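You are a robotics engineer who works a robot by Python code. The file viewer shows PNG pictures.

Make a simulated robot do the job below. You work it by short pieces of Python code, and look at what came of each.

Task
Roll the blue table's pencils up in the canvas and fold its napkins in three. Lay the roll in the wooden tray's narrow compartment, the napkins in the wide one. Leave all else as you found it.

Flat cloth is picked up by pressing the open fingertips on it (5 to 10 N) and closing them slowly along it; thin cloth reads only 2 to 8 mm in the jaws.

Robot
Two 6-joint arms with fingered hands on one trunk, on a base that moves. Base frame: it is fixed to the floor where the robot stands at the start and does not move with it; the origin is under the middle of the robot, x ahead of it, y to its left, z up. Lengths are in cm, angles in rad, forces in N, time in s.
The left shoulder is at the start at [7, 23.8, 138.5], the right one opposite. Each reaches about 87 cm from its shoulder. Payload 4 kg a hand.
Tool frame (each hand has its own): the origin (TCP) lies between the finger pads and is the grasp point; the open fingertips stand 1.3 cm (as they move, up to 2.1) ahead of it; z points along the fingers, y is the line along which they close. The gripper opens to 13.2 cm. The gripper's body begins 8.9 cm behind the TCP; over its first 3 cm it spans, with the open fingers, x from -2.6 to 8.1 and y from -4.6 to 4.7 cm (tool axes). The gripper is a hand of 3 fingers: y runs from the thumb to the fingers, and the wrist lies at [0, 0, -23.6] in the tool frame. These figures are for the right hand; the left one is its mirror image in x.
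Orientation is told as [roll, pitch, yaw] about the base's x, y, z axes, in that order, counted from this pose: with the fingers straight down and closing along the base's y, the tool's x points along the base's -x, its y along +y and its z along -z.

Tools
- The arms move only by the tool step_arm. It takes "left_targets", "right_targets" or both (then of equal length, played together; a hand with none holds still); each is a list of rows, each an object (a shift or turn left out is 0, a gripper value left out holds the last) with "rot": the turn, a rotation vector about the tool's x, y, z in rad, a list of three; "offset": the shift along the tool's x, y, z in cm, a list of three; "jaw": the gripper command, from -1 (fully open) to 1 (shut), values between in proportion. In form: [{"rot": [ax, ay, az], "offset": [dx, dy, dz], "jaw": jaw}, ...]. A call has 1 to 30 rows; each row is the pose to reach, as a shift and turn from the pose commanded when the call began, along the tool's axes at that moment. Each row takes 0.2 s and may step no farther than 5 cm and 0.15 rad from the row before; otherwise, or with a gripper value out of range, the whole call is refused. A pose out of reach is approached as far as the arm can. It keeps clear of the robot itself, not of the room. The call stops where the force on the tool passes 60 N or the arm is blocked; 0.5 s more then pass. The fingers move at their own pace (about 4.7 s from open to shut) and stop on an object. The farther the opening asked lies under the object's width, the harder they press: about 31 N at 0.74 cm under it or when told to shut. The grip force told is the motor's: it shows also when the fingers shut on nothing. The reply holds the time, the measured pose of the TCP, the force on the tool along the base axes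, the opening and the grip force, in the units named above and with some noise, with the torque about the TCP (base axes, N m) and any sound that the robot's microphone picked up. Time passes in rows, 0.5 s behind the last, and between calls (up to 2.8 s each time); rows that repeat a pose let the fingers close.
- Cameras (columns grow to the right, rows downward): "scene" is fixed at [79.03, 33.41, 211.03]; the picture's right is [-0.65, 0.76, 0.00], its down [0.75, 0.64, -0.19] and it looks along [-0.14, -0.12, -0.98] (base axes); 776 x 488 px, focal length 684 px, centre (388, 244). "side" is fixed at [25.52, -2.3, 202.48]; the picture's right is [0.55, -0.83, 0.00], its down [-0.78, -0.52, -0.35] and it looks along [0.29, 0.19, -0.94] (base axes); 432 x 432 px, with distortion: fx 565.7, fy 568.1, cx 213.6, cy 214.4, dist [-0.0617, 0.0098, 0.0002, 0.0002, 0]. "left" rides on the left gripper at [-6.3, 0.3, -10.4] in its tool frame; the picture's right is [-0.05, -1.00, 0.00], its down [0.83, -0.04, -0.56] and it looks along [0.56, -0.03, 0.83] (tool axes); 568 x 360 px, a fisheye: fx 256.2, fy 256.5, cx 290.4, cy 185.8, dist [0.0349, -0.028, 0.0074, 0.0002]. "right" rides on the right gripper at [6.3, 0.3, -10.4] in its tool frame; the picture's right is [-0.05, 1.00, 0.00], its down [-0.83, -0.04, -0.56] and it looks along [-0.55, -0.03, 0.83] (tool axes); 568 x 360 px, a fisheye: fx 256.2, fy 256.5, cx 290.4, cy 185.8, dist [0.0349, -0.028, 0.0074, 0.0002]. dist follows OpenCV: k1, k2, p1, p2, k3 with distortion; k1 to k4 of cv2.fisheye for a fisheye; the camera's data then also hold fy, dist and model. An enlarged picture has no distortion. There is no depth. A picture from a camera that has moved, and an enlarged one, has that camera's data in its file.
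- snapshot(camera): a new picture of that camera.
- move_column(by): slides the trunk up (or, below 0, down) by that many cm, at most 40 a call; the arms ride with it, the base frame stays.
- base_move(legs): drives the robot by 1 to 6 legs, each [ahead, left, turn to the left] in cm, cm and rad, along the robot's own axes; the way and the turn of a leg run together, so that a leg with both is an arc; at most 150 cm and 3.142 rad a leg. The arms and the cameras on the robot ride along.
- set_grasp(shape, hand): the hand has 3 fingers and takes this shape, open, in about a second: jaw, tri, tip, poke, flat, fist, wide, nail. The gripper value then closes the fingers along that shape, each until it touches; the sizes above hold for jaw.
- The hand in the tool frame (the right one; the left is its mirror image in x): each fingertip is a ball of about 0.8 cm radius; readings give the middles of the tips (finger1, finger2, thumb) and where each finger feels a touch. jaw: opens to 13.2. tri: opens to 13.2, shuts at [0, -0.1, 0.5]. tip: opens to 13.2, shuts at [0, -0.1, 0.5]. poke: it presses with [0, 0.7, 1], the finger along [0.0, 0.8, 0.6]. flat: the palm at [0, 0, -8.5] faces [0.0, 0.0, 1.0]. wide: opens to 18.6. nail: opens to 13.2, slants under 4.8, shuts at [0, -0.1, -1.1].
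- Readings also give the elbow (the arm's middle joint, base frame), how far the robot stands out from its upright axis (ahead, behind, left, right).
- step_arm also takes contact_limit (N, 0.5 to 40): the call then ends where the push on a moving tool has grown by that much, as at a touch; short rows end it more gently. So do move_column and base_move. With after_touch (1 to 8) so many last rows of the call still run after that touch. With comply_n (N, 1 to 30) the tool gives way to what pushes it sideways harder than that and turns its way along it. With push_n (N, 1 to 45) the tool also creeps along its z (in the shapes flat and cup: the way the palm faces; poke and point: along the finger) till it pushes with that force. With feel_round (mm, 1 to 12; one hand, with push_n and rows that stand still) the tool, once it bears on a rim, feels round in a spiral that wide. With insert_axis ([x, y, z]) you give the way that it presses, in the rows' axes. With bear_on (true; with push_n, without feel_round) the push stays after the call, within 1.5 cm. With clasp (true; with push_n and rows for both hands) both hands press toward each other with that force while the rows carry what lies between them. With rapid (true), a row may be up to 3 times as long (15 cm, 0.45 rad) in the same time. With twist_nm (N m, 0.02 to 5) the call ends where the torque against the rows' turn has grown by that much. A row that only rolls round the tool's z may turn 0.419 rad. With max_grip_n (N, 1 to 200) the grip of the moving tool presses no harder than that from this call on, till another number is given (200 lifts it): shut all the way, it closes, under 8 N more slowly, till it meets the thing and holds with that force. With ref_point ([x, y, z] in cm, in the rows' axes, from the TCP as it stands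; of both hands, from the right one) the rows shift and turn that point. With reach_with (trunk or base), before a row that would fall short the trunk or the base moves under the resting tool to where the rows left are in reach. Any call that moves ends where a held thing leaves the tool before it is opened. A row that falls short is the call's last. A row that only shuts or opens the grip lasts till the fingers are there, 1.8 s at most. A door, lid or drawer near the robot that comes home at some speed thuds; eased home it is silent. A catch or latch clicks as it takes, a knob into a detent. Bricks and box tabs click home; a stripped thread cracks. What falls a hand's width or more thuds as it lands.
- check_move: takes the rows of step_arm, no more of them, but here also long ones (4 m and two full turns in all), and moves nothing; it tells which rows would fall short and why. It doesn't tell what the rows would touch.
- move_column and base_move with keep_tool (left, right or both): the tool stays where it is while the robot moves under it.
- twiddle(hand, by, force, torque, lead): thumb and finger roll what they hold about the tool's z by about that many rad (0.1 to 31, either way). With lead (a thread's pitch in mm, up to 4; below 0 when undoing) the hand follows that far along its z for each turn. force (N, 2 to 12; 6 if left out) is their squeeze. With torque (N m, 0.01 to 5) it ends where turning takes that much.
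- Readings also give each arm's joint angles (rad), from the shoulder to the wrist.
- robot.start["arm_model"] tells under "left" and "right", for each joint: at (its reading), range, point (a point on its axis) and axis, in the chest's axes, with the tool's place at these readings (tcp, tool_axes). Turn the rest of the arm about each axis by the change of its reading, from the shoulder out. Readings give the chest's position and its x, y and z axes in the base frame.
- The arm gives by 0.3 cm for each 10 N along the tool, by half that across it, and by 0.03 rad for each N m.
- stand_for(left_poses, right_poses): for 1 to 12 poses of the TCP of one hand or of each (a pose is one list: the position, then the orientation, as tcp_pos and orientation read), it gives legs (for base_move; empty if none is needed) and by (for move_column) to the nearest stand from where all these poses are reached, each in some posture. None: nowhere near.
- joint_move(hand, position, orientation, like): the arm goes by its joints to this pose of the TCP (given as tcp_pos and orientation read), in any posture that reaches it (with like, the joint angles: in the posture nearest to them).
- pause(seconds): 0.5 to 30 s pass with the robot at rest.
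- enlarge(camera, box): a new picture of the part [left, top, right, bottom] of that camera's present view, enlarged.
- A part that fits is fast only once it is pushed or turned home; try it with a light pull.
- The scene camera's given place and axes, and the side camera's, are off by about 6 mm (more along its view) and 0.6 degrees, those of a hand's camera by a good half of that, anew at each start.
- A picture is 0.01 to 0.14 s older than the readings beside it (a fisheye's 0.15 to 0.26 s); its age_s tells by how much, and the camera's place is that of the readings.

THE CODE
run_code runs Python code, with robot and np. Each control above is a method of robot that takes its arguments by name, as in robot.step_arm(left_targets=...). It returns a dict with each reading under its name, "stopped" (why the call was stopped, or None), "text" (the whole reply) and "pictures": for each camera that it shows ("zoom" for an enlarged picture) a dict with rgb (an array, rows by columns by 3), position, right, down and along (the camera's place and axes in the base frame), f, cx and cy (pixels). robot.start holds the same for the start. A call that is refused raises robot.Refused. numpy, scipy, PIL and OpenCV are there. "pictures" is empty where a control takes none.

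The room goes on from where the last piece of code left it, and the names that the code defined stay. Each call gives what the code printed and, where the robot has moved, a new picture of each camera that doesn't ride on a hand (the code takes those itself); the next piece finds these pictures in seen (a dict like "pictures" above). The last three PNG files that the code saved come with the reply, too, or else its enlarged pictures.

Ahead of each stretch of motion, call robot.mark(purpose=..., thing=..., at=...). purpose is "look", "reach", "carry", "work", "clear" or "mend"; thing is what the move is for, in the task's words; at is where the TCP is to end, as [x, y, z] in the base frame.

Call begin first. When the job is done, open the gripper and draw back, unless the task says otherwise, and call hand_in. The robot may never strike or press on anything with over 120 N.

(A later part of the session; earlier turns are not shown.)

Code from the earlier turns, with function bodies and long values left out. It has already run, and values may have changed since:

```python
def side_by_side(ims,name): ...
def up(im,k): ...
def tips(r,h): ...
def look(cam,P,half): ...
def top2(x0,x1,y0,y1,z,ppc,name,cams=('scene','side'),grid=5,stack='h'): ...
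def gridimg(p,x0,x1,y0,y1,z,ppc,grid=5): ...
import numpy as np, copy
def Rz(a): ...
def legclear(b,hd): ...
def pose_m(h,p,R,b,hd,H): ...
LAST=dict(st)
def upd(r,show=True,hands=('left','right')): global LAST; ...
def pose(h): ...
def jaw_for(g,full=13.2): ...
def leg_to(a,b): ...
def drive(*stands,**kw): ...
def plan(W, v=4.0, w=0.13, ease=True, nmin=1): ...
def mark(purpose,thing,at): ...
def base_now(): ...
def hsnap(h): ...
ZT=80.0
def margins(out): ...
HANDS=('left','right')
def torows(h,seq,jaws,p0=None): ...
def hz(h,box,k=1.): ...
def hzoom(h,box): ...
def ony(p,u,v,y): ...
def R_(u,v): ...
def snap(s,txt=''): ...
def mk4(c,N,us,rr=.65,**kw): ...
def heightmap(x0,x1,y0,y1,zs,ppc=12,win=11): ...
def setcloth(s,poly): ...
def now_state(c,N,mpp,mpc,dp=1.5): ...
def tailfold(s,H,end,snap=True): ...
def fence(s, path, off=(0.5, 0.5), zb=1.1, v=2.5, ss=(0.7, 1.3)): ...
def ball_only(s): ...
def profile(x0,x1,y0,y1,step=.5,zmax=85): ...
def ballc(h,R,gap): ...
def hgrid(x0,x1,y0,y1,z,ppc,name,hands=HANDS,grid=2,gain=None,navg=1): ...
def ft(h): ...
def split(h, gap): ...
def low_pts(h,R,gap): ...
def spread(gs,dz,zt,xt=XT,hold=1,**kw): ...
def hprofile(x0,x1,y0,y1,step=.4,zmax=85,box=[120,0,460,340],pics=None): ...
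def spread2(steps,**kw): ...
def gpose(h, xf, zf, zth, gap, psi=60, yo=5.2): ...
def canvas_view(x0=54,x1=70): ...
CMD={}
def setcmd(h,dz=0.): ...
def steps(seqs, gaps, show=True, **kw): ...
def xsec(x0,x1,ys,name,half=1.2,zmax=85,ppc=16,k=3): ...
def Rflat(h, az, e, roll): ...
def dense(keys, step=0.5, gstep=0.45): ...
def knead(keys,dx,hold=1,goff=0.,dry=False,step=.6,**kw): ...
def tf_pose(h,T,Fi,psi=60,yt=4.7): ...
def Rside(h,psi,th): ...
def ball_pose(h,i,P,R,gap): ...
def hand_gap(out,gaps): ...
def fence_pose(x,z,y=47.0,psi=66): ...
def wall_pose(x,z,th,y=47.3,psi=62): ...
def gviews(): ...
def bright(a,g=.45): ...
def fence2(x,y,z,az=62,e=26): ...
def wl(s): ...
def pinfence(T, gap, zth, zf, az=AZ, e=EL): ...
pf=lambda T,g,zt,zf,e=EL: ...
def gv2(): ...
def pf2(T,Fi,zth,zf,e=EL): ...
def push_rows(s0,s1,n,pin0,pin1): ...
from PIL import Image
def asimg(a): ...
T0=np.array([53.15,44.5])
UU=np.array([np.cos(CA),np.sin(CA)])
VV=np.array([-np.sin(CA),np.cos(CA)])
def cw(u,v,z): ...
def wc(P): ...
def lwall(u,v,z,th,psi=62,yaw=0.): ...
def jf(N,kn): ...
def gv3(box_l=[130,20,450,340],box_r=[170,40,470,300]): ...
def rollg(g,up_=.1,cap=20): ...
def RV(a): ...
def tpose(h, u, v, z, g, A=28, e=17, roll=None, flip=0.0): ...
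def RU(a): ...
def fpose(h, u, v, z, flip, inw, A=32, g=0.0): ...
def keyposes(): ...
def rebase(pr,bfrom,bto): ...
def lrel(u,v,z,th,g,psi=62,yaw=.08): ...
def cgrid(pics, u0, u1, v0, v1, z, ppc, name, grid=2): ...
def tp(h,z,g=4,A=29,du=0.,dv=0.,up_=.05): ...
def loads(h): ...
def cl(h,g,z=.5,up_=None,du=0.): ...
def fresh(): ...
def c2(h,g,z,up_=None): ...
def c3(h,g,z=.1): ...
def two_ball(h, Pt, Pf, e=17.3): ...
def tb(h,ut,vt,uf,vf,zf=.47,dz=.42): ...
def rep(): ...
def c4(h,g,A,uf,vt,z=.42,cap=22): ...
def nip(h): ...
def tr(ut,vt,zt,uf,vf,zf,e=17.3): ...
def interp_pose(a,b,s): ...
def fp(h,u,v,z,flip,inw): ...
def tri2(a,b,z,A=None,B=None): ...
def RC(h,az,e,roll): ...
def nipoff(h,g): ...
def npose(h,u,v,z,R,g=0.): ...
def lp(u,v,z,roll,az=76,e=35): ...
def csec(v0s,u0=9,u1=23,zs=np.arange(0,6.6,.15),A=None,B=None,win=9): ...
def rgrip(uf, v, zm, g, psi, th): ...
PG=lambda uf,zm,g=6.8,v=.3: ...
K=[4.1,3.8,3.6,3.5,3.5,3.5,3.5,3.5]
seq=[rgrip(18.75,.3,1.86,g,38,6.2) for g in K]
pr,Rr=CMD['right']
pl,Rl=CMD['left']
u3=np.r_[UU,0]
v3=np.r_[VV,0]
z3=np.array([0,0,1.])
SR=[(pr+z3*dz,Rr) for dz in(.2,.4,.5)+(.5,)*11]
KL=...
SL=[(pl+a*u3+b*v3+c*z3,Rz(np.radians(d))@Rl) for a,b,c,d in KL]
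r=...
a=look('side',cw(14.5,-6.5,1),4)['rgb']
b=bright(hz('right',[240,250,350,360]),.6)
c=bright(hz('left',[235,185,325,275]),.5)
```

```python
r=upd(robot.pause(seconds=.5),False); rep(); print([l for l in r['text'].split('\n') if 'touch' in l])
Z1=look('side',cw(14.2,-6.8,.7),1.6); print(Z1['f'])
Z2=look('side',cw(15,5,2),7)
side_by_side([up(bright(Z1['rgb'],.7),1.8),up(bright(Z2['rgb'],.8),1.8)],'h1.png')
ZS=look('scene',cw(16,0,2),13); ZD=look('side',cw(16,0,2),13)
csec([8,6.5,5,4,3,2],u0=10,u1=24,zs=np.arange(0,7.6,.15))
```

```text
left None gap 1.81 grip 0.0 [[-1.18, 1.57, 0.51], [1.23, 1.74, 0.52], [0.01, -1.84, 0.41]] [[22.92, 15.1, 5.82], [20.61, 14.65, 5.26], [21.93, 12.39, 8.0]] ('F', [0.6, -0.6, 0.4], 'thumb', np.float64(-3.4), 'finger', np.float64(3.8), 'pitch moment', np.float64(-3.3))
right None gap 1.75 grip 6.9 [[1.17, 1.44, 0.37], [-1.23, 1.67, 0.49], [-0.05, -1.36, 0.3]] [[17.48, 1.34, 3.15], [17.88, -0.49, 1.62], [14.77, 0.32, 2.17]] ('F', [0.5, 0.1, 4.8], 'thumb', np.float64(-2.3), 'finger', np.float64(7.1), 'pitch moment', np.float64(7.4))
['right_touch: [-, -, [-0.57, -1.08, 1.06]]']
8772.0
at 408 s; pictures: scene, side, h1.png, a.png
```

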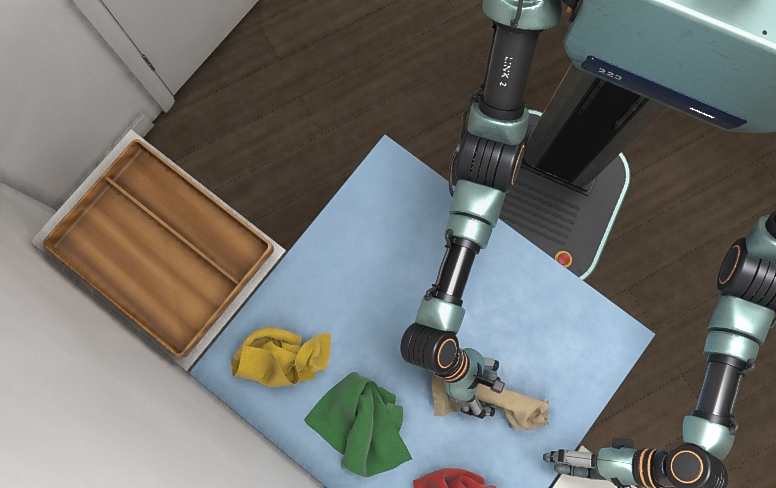

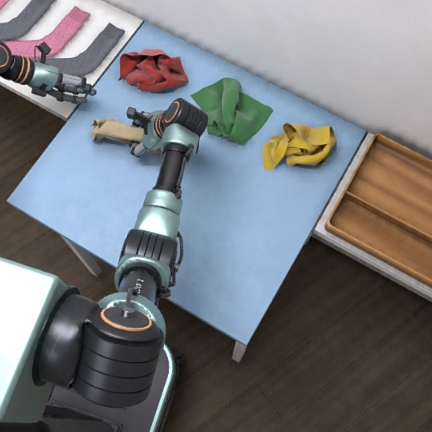

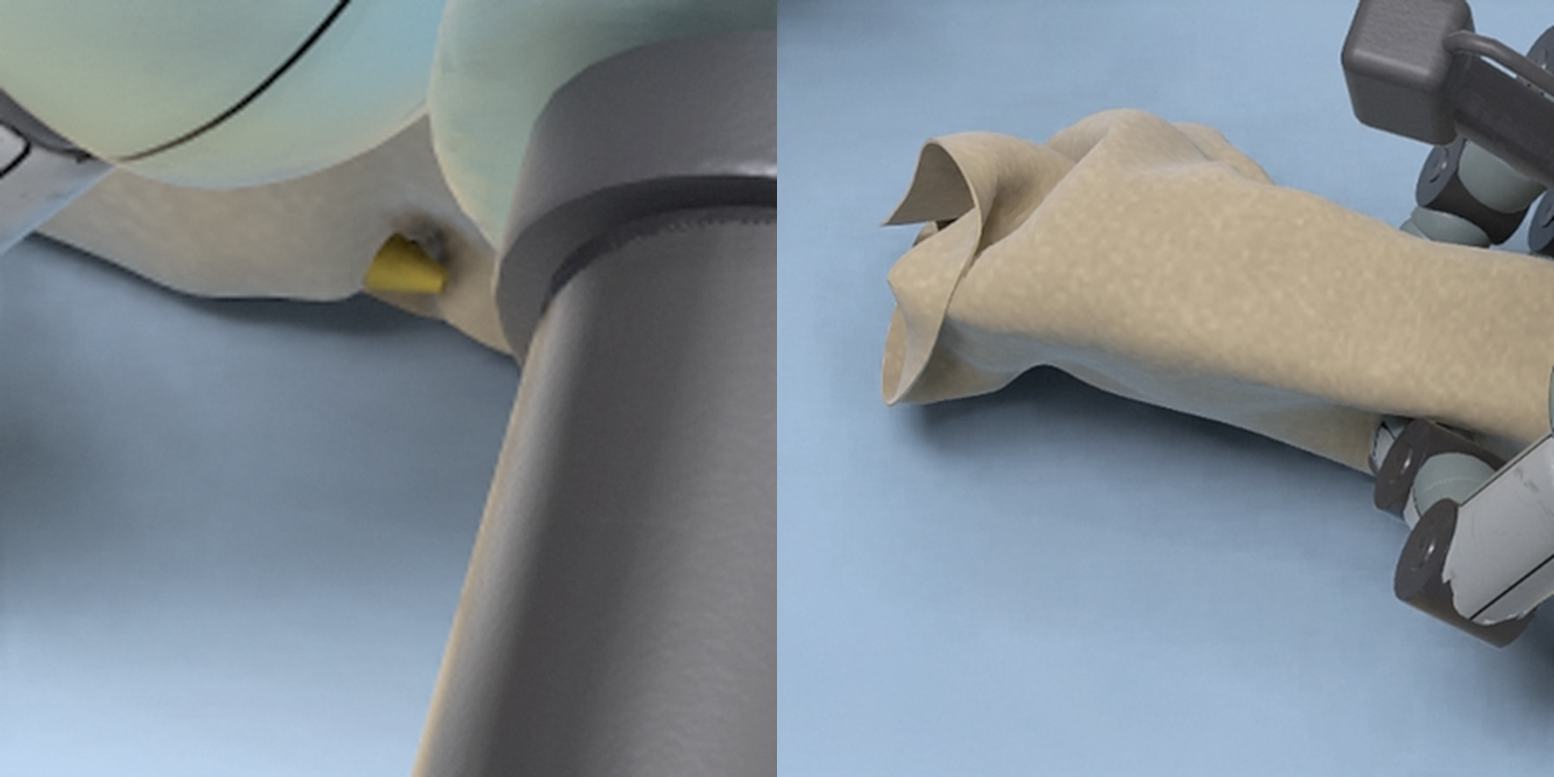

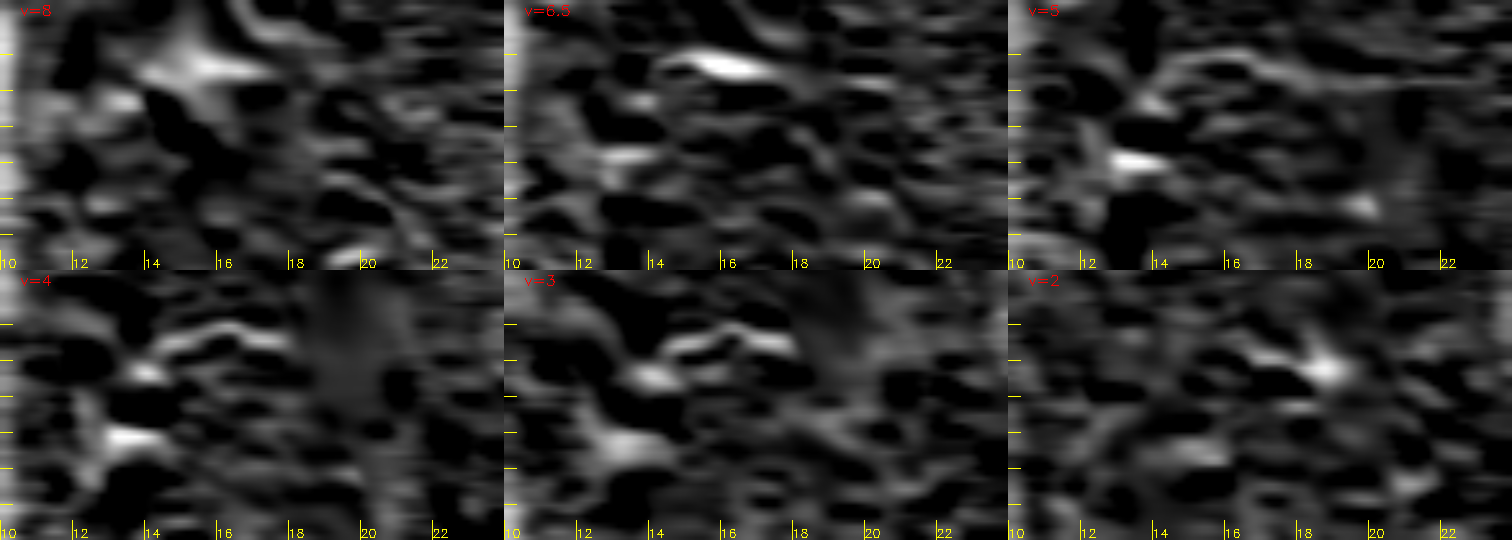

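```python
cgrid([ZS,ZD],9,26,-14,14,1.,28,'t.png',grid=2)
side_by_side([up(bright(hz('left',[220,120,380,280]),.7),1.4),up(bright(hz('right',[170,0,410,240]),.8),1.4)],'h1.png')
```

```text
at 411 s; pictures: t.png, h1.png
```

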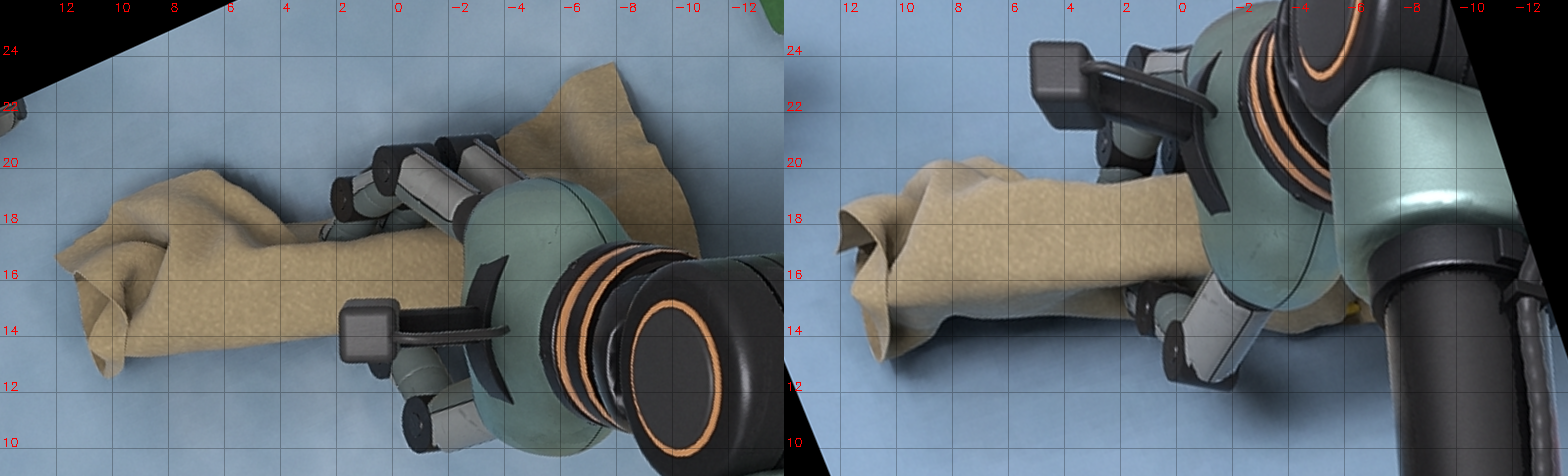

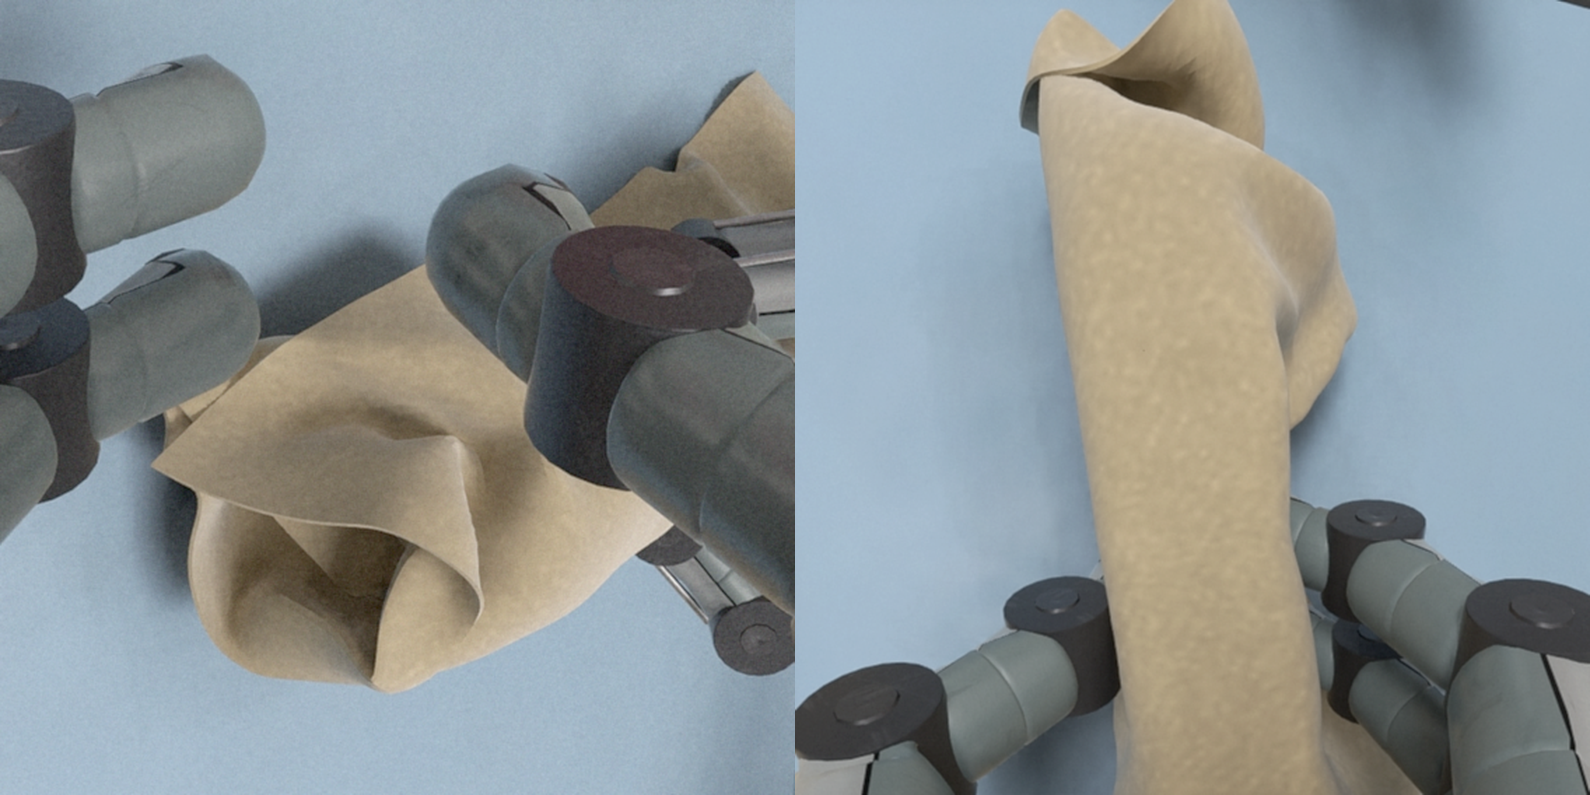

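```python
TA=0.049; TU=np.array([np.cos(TA),np.sin(TA),0]); TV=np.array([-np.sin(TA),np.cos(TA),0]); TO=np.array([75.5,-16.7,80.6])   # near wall's inner face, middle, floor
def tw(a,b,z): return TO+a*TU+b*TV+np.array([0,0,z])
def wt(P): P=np.atleast_2d(P)-TO; return np.c_[P@TU,P@TV,P[:,2]].round(2)
def tgrip(a,b,z,th,psi=38):
    R=Rz(TA)@Rside('right',psi,th); return tw(a,b,z)-R@np.array([0,0,.4]),R
PS=[('right',*tgrip(4.2,1.5,2.3,-8)),('right',*tgrip(4.2,1.5,2.3,6)),('right',*tgrip(1,1.5,10,6)),('right',*tgrip(6,1.5,9,-5))]
res=[]
for x in np.arange(12,28,2.):
    for y in np.arange(-28,-3,3.):
        for hd in(0,.1,.2,.27):
            if legclear((x,y),hd)<3.5: continue
            res.append((round(min(pose_m(h,p,R,(x,y),hd,131.5) for h,p,R in PS),3),x,y,hd,round(legclear((x,y),hd),1)))
res.sort(reverse=True); [print(x) for x in res[:12]]
Image.fromarray(gridimg(look('scene',[40,-25,0],70),-15,75,-80,20,0,8,10)).save('a.png')
```

```text
(np.float64(0.309), np.float64(18.0), np.float64(-16.0), 0.27, 4.0)
(np.float64(0.29), np.float64(16.0), np.float64(-7.0), 0.27, 3.5)
(np.float64(0.29), np.float64(16.0), np.float64(-10.0), 0.27, 4.3)
(np.float64(0.278), np.float64(16.0), np.float64(-13.0), 0.27, 5.1)
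(np.float64(0.254), np.float64(16.0), np.float64(-16.0), 0.27, 5.9)
(np.float64(0.239), np.float64(18.0), np.float64(-19.0), 0.27, 4.8)
(np.float64(0.214), np.float64(16.0), np.float64(-19.0), 0.27, 6.7)
(np.float64(0.173), np.float64(18.0), np.float64(-22.0), 0.27, 5.6)
(np.float64(0.165), np.float64(16.0), np.float64(-10.0), 0.2, 4.0)
(np.float64(0.161), np.float64(18.0), np.float64(-19.0), 0.2, 3.8)
(np.float64(0.148), np.float64(16.0), np.float64(-22.0), 0.27, 7.5)
(np.float64(0.145), np.float64(20.0), np.float64(-22.0), 0.27, 3.7)
at 414 s; pictures: a.png
```

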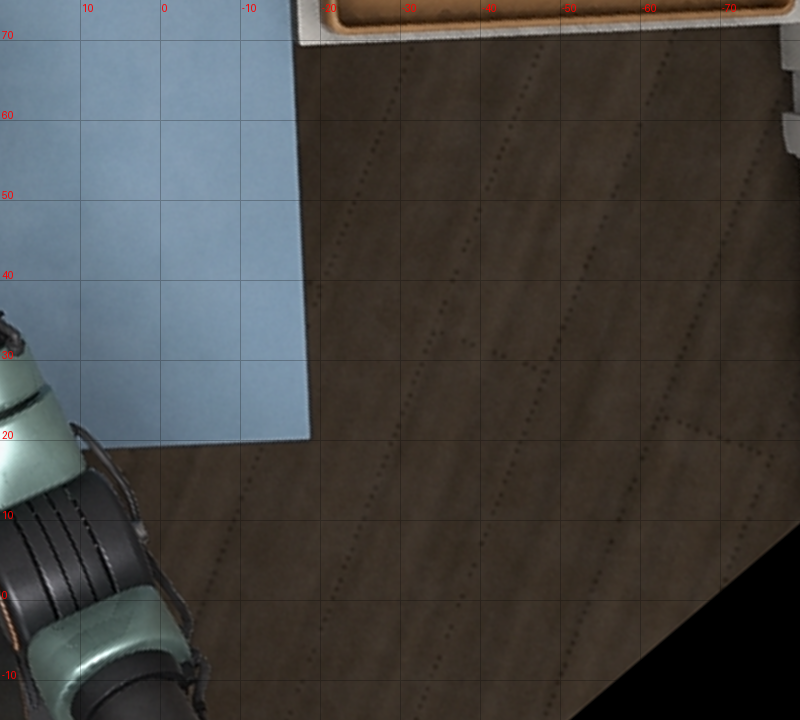

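```python
pr,Rr=CMD['right']; c0=pr+Rr@np.array([0,0,.4])
def rl(dz,dv): return (pr+z3*dz-v3*dv,Rr)
seq=[rl(*k) for k in((.3,0),(.7,.05),(1.2,.15),(1.8,.35),(2.5,.7),(3.2,1.1),(3.9,1.6),(4.4,2.0),(4.6,2.2))]
print(margins({'right':seq}))
mark('carry','roll',tw(4.2,1.5,2.3))
r=steps({'right':seq},[None]*len(seq),show=False); rep(); print([l for l in r['text'].split('\n') if 'touch' in l or 'sound' in l])
ZS=look('scene',cw(16,-2,5),17); ZD=look('side',cw(16,-2,5),17)
cgrid([ZS,ZD],8,26,-16,12,7,28,'t.png',grid=2)
side_by_side([up(bright(hz('left',[250,60,470,280]),.7),1.4),up(bright(hsnap('right')['rgb'][:,110:470],.8),2.2)],'h1.png')
```

```text
{'right': (0.03, 2, 0.01, [0.52, -0.15, 0.0, 1.14, 0.52, -1.53, 0.04])}
left None gap 1.81 grip 0.1 [[-1.18, 1.57, 0.51], [1.23, 1.74, 0.52], [0.01, -1.84, 0.41]] [[22.95, 15.1, 5.8], [20.65, 14.65, 5.24], [21.96, 12.39, 7.98]] ('F', [0.5, -0.7, 0.3], 'thumb', np.float64(-3.2), 'finger', np.float64(3.5), 'pitch moment', np.float64(-4.1))
right None gap 1.04 grip 7.7 [[1.16, 1.41, 0.5], [-1.28, 1.36, 0.53], [-0.09, -1.14, 0.38]] [[17.48, -0.82, 7.44], [17.59, -2.73, 5.93], [15.01, -1.9, 6.52]] ('F', [0.6, 0.0, -1.4], 'thumb', np.float64(-1.2), 'finger', np.float64(-0.2), 'pitch moment', np.float64(3.8))
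['right_touch: [-, -, [0.41, -0.51, 0.16]]']
at 417 s; pictures: scene, side, t.png, h1.png
```

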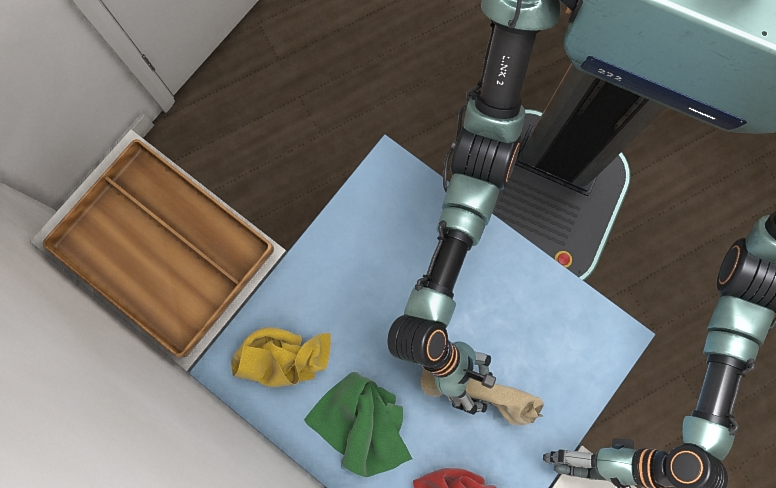

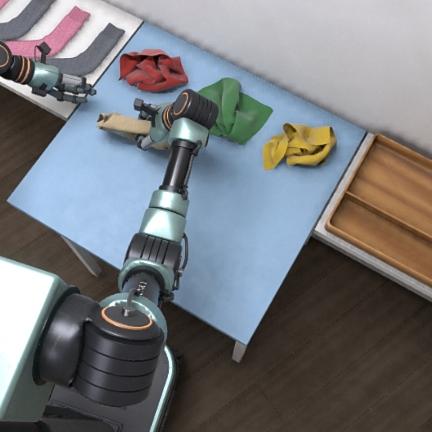

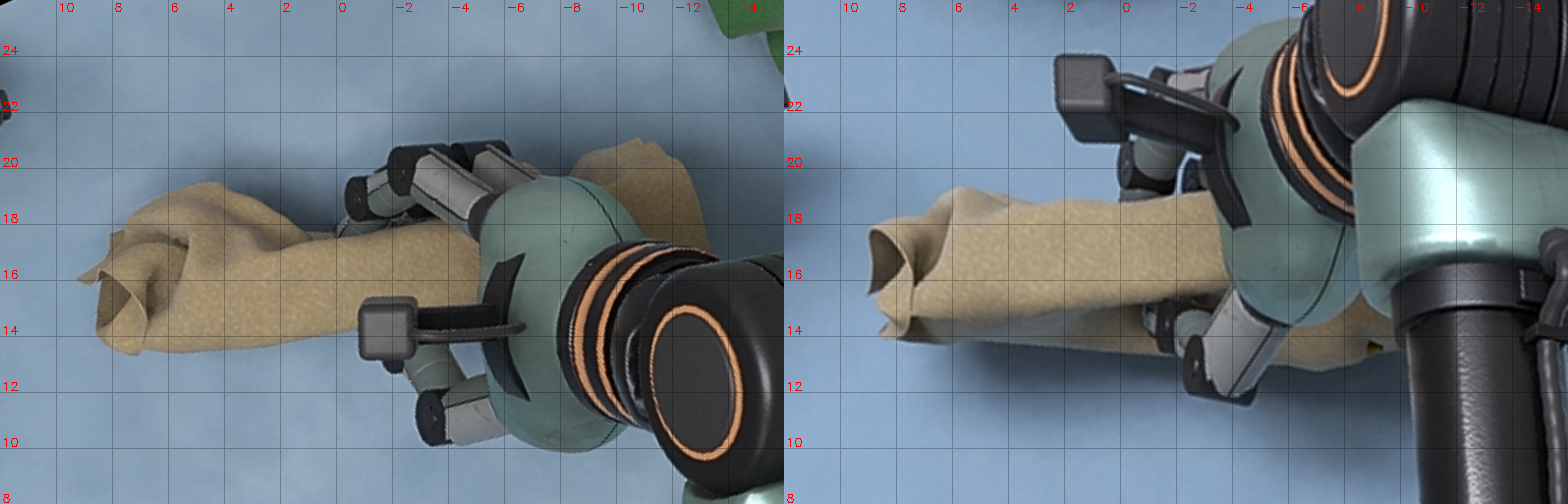

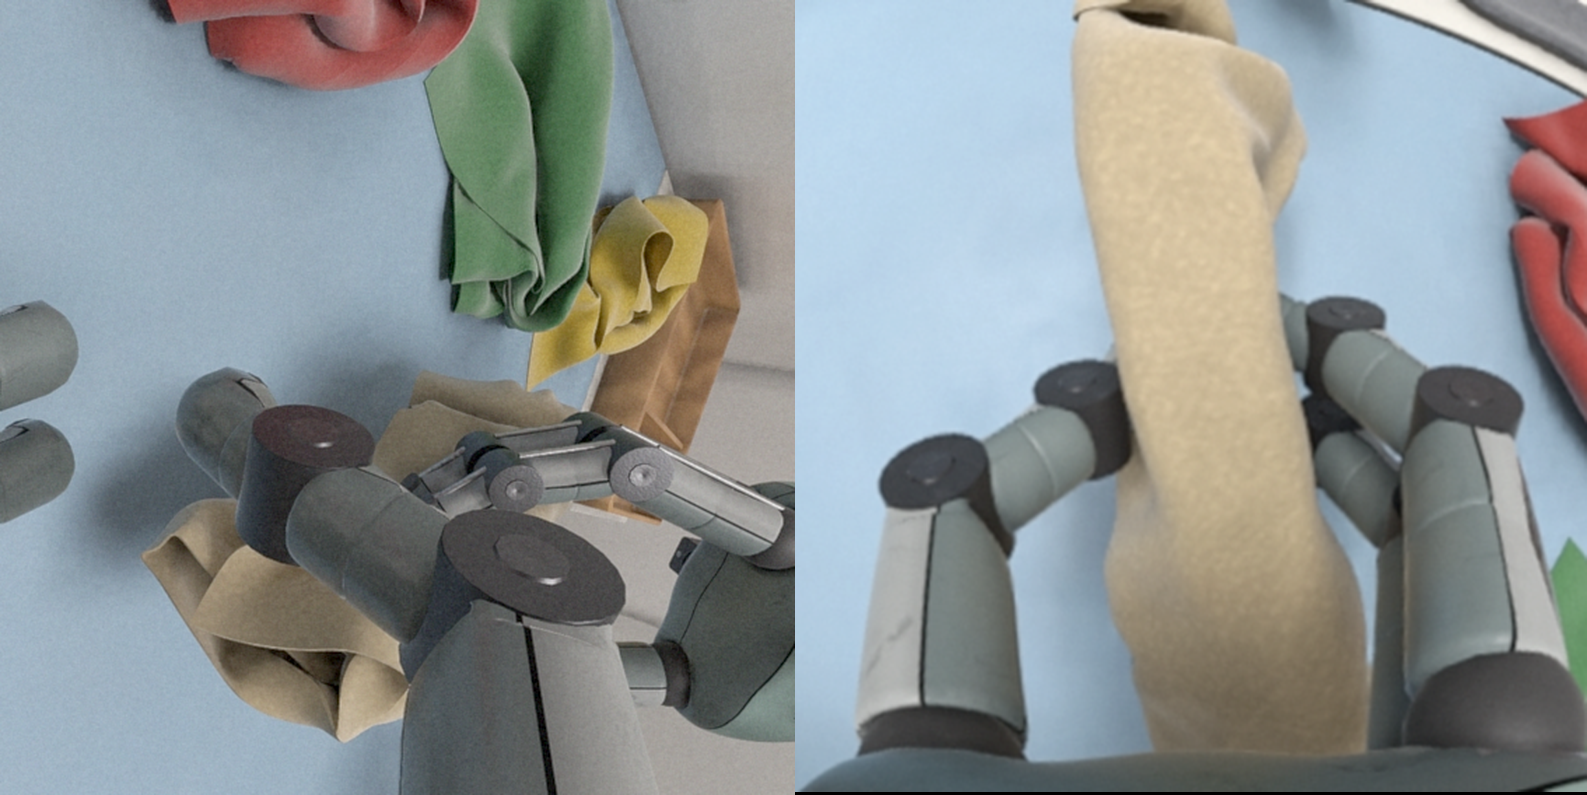

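```python
B2=np.array([16.2,-10,.27]); b0=base_now()
TRV={'right':rebase(tgrip(-4,1.5,11,5,28),B2,b0),'left':rebase((np.array([72,7.,97]),Rflat('left',58,14,0)),B2,b0)}
print({h:TRV[h][0].round(1) for h in TRV})
mr=interp_pose(CMD['right'],TRV['right'],.4); mr=(mr[0]+[0,0,1],mr[1]); ml=interp_pose(CMD['left'],TRV['left'],.4); ml=(ml[0]+[0,2,3.5],ml[1])
out,kn=plan({'right':[CMD['right'],mr,TRV['right']],'left':[CMD['left'],ml,TRV['left']]},v=1.5,w=.11); N=len(out['left'])
print(N,margins(out),hand_gap(out,{'left':1.8,'right':1.0}))
assert all(m[0]>.0 and m[2]<.1 for m in margins(out).values())
r=steps(out,[None]*N,show=False); rep()
c=pose('right')[0]; ZS=look('scene',c,17); ZD=look('side',c,17)
top2(c[0]-10,c[0]+10,c[1]-15,c[1]+15,c[2],26,'t.png',grid=2)
side_by_side([up(bright(hsnap('left')['rgb'][:,110:470],.8),2.2),up(bright(hsnap('right')['rgb'][:,110:470],.8),2.2)],'h1.png')
```

```text
{'right': array([67.3, 27.6, 92. ]), 'left': array([67.9, 50.2, 97. ])}
15 {'right': (0.06, 0, 0.01, [0.25, 0.23, 0.0, 1.76, 0.7, -1.76, 0.39]), 'left': (0.16, 14, 0.02, [0.32, -0.0, 0.0, 1.36, 1.28, -1.32, 0.18])} [12.9 13.8 14.7 15.5 16.2 16.9 17.5 17.9 18.3 18.5 18.7 18.8 18.8 18.7 18.7]
left None gap 1.79 grip 0.1 [[-1.18, 1.57, 0.51], [1.23, 1.74, 0.52], [0.01, -1.84, 0.41]] [[17.54, 1.16, 17.98], [17.54, 1.75, 15.64], [14.15, 0.58, 16.85]] ('F', [0.1, -0.7, 0.1], 'thumb', np.float64(2.2), 'finger', np.float64(-2.1), 'pitch moment', np.float64(3.1))
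right None gap 1.01 grip 8.0 [[1.16, 1.41, 0.5], [-1.28, 1.36, 0.53], [-0.09, -1.14, 0.38]] [[10.62, -19.15, 12.21], [10.2, -21.25, 11.05], [7.92, -19.74, 11.53]] ('F', [0.5, 0.3, -1.0], 'thumb', np.float64(-2.5), 'finger', np.float64(1.5), 'pitch moment', np.float64(-2.3))
at 425 s; pictures: scene, side, t.png, h1.png
```

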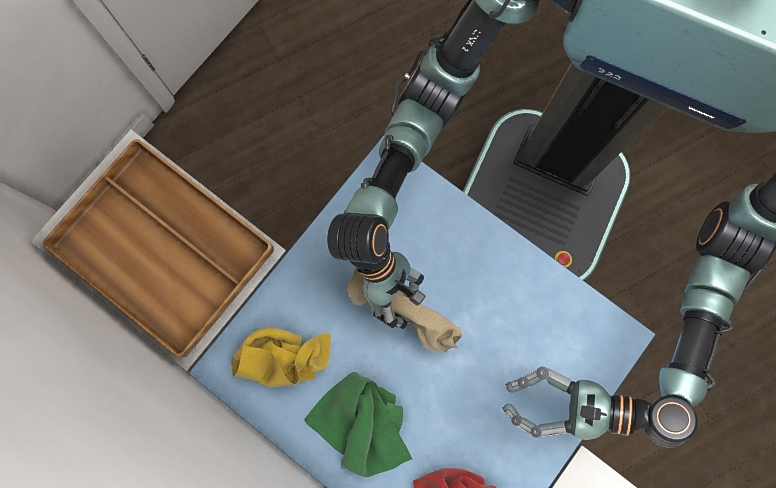

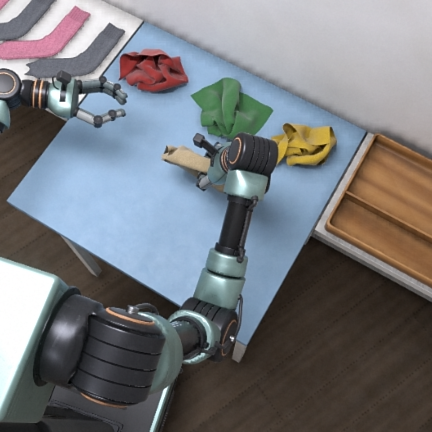

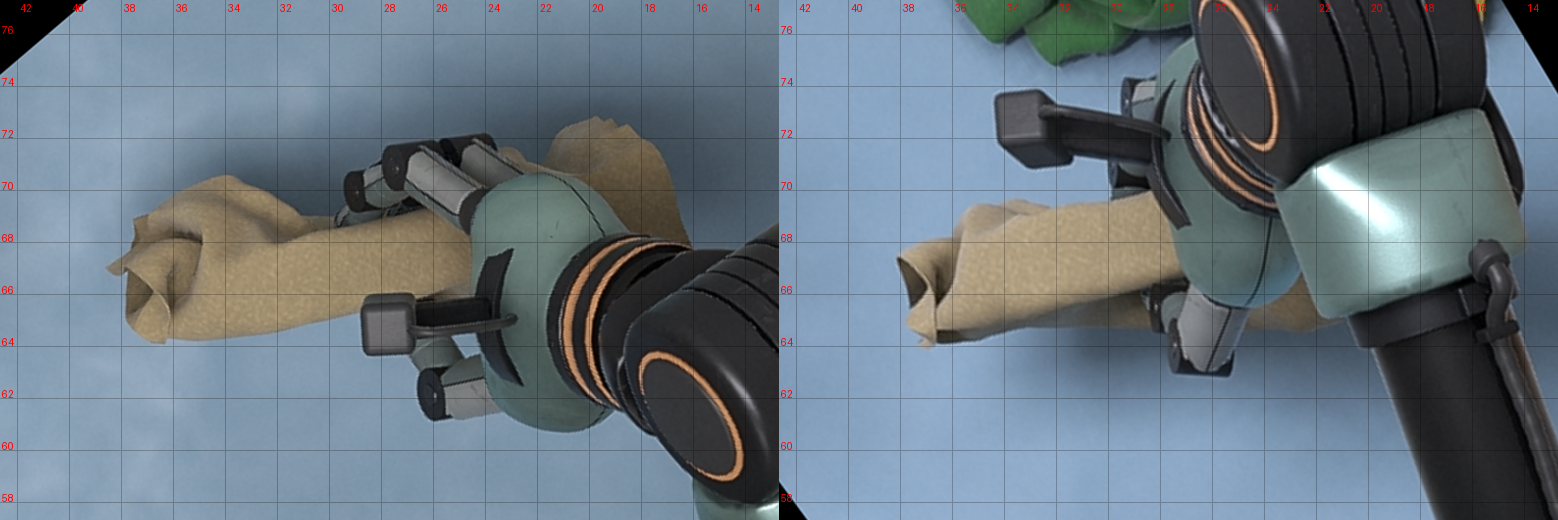

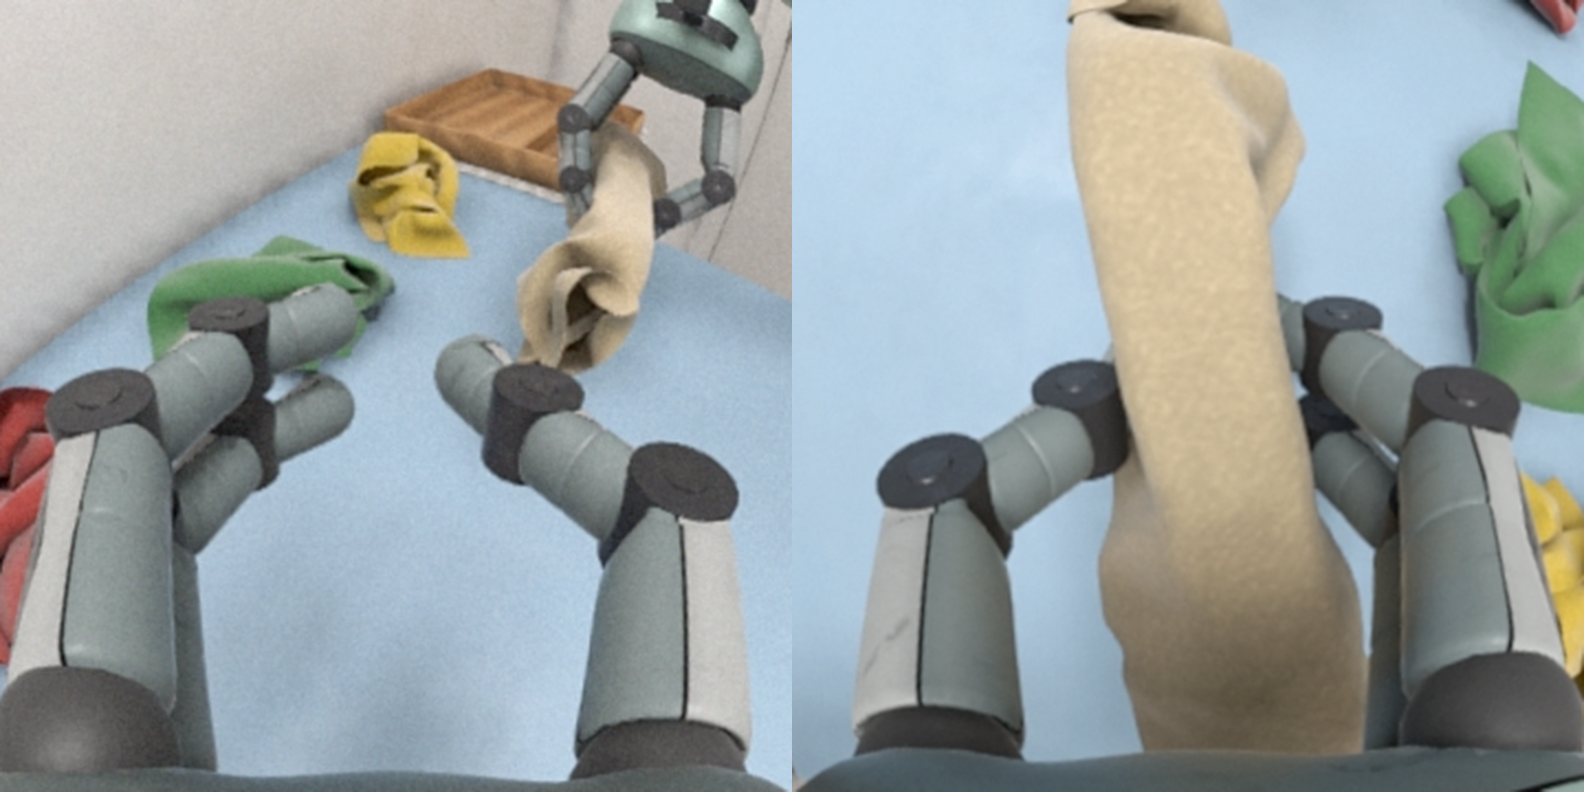

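```python
ZL=hzoom('left',[325,60,435,180]); ZL2=hzoom('left',[340,105,410,175])
side_by_side([up(bright(ZL['rgb'],.7),1.4),up(bright(ZL2['rgb'],.45),1.4)],'h1.png')
```

```text
at 428 s; pictures: h1.png
```

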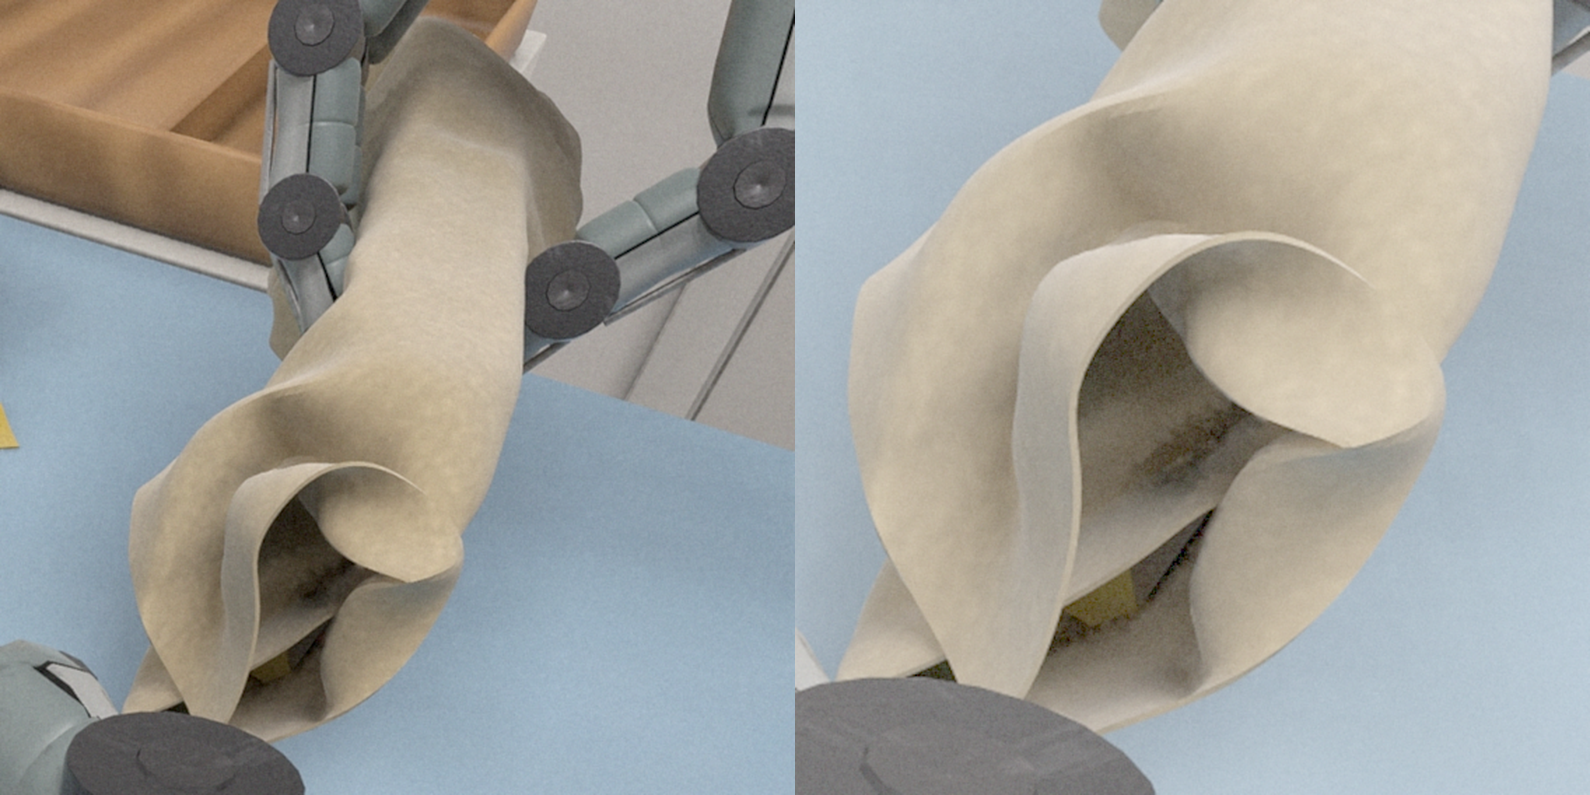

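```python
def path_clear(*stands):
    a=base_now(); m=[]
    for b in stands:
        l=leg_to(a,b)
        for s in np.linspace(0,1,21):
            th=l[2]*s; Vm=np.eye(2)*s if abs(l[2])<1e-6 else np.array([[np.sin(th),np.cos(th)-1],[1-np.cos(th),np.sin(th)]])/l[2]
            m.append(legclear(a[:2]+Rz(a[2])[:2,:2]@Vm@np.array(l[:2]),a[2]+th))
        a=np.array(b,float)
    return round(min(m),1)
ST=[(8.8,17,.27),B2]; print(path_clear(*ST)); assert path_clear(*ST)>3
mark('carry','roll',tw(4.2,1.5,2.3))
r=drive(*ST)
for h in HANDS: setcmd(h); print(h,LAST[h+'_finger_gap'],wt(tips(LAST,h)).tolist())
top2(64,90,-36,4,84,19,'t.png',grid=2)
side_by_side([up(hz('left',[250,10,500,260]),1.4),up(hsnap('right')['rgb'],1.6)],'h1.png')
```

```text
3.5
l [71.89, 8.16, 97.01] [-0.009, -1.328, -1.007] F [-1.2, -0.8, -0.3] gap 1.79 grip 0.0
r [71.12, -14.38, 91.99] [0.092, 0.483, -1.475] F [-0.7, 0.3, -0.8] gap 0.99 grip 8.2
   right_touch: [-, -, [0.35, -0.52, 0.25]]
base [15.85, -8.36, 0.265] chest [16.2, -8.66, 131.52]
left 1.79 [[-0.64, 25.09, 17.43], [-0.77, 25.67, 15.09], [-3.81, 23.77, 16.31]]
right 0.99 [[-2.87, 3.8, 11.6], [-2.82, 1.65, 10.44], [-5.37, 2.62, 10.92]]
at 443 s; pictures: scene, side, t.png, h1.png
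```

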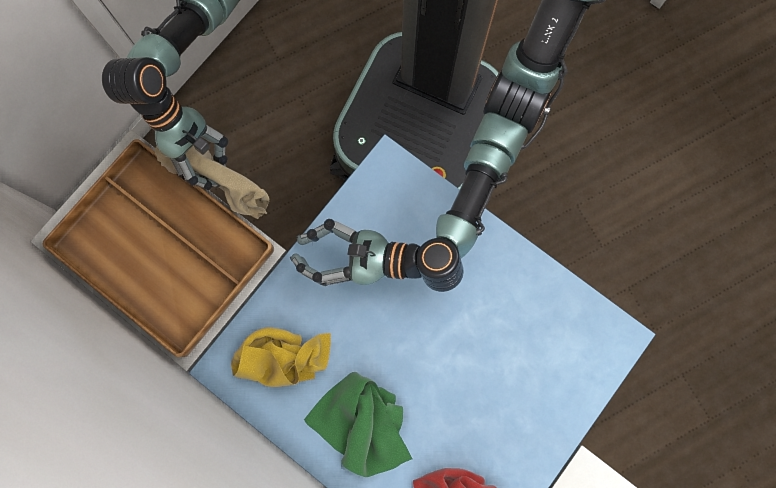

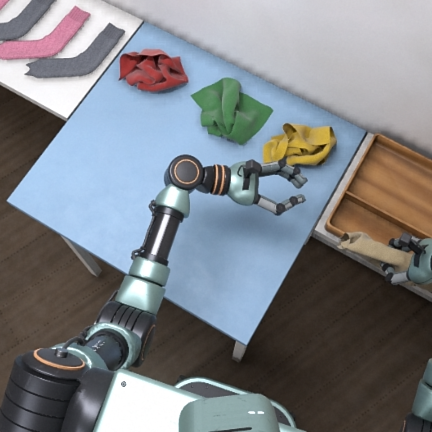

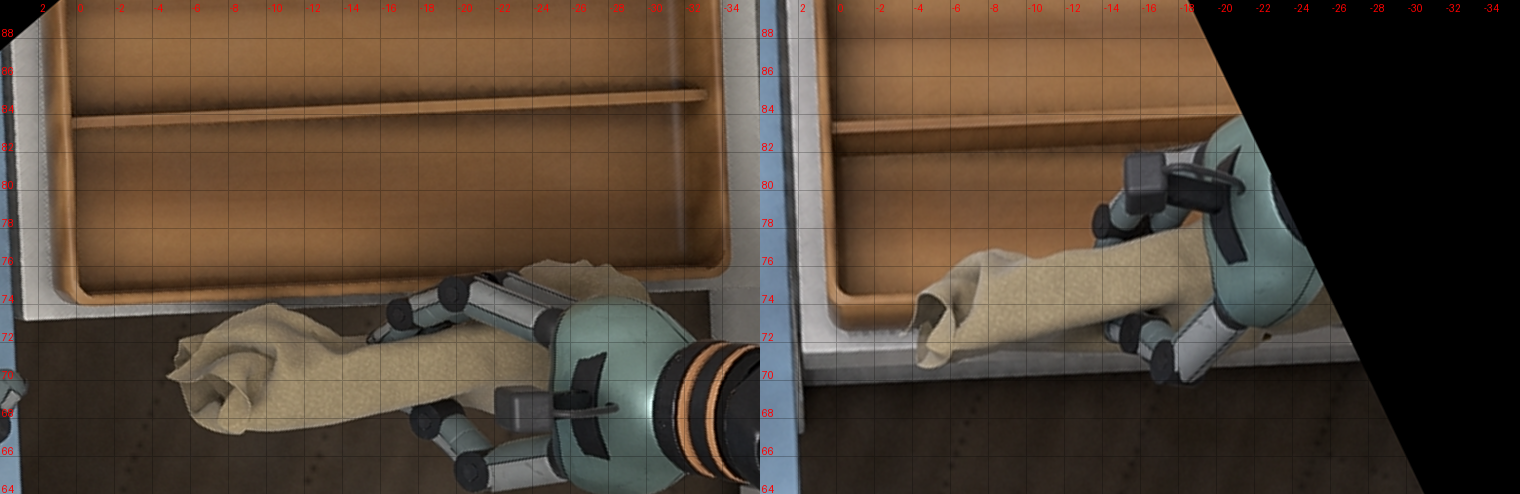

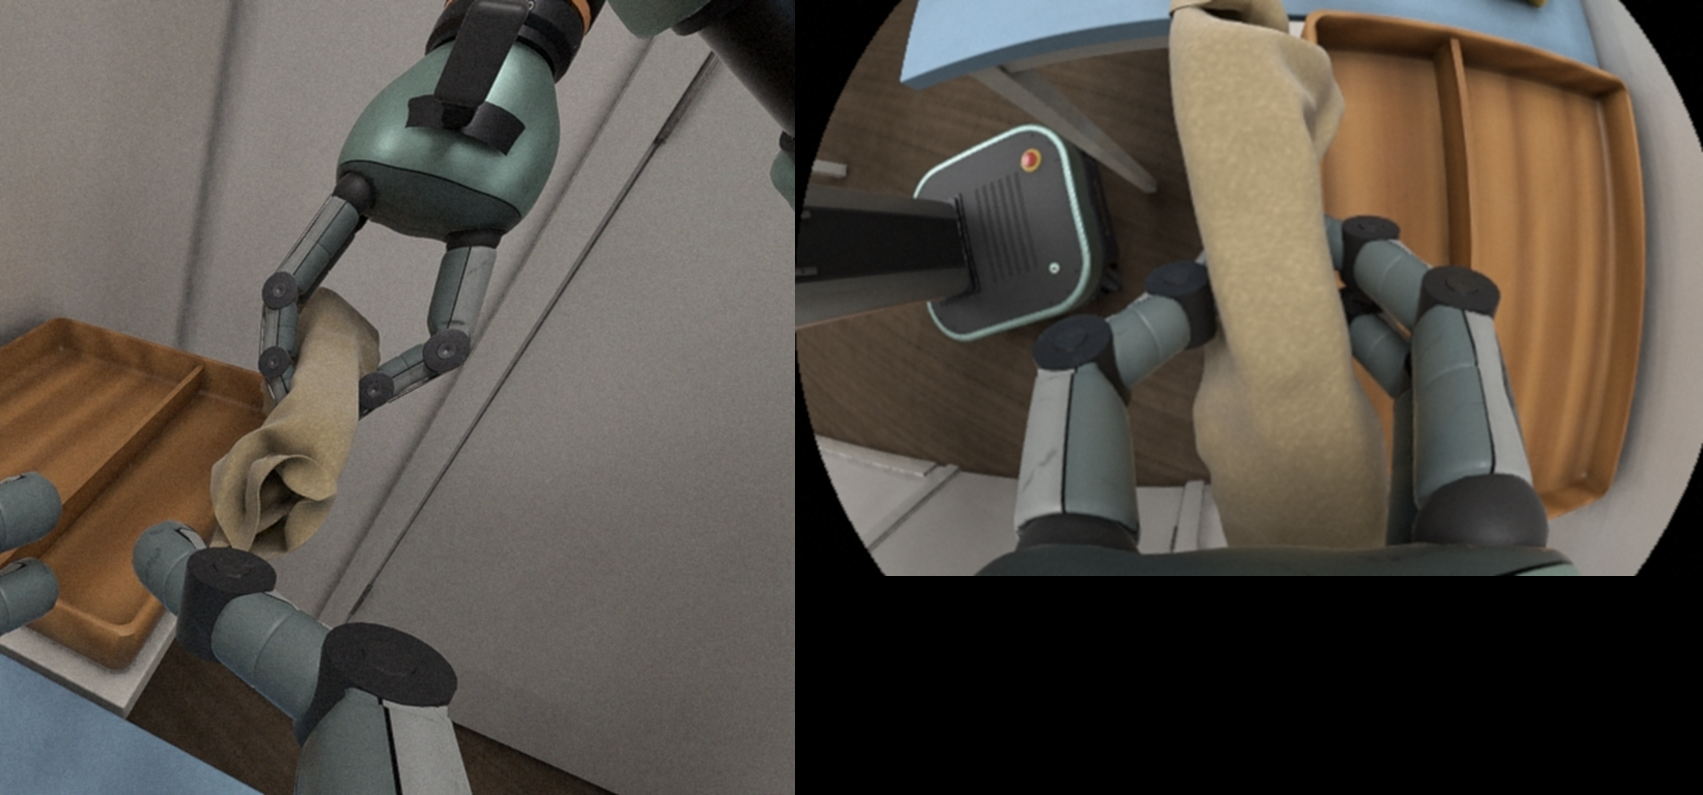

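```python
def tgrid(pics,a0,a1,b0,b1,z,ppc,name,grid=2,gam=1.):
    global T0,UU,VV
    sv=(T0,UU,VV); T0,UU,VV=TO[:2],TU[:2],TV[:2]
    try: cgrid([dict(p,rgb=bright(p['rgb'],gam)) if gam!=1 else p for p in pics],a0,a1,b0,b1,z+TO[2]-ZT,ppc,name,grid)
    finally: T0,UU,VV=sv
PL=hzoom('left',[110,60,370,320]); PR=hzoom('right',[300,0,540,300]); PS_=look('scene',tw(12,0,3),23)
tgrid([PL,PR,PS_],-2,28,-19,19,2.7,14,'t.png',grid=2)
tgrid([PL,PR,PS_],-2,28,-19,19,0,14,'a.png',grid=2)
tgrid([PL,PR,PS_],-2,28,-19,19,3.45,14,'h.png',grid=2)
```

```text
at 446 s; pictures: t.png, a.png, h.png
```

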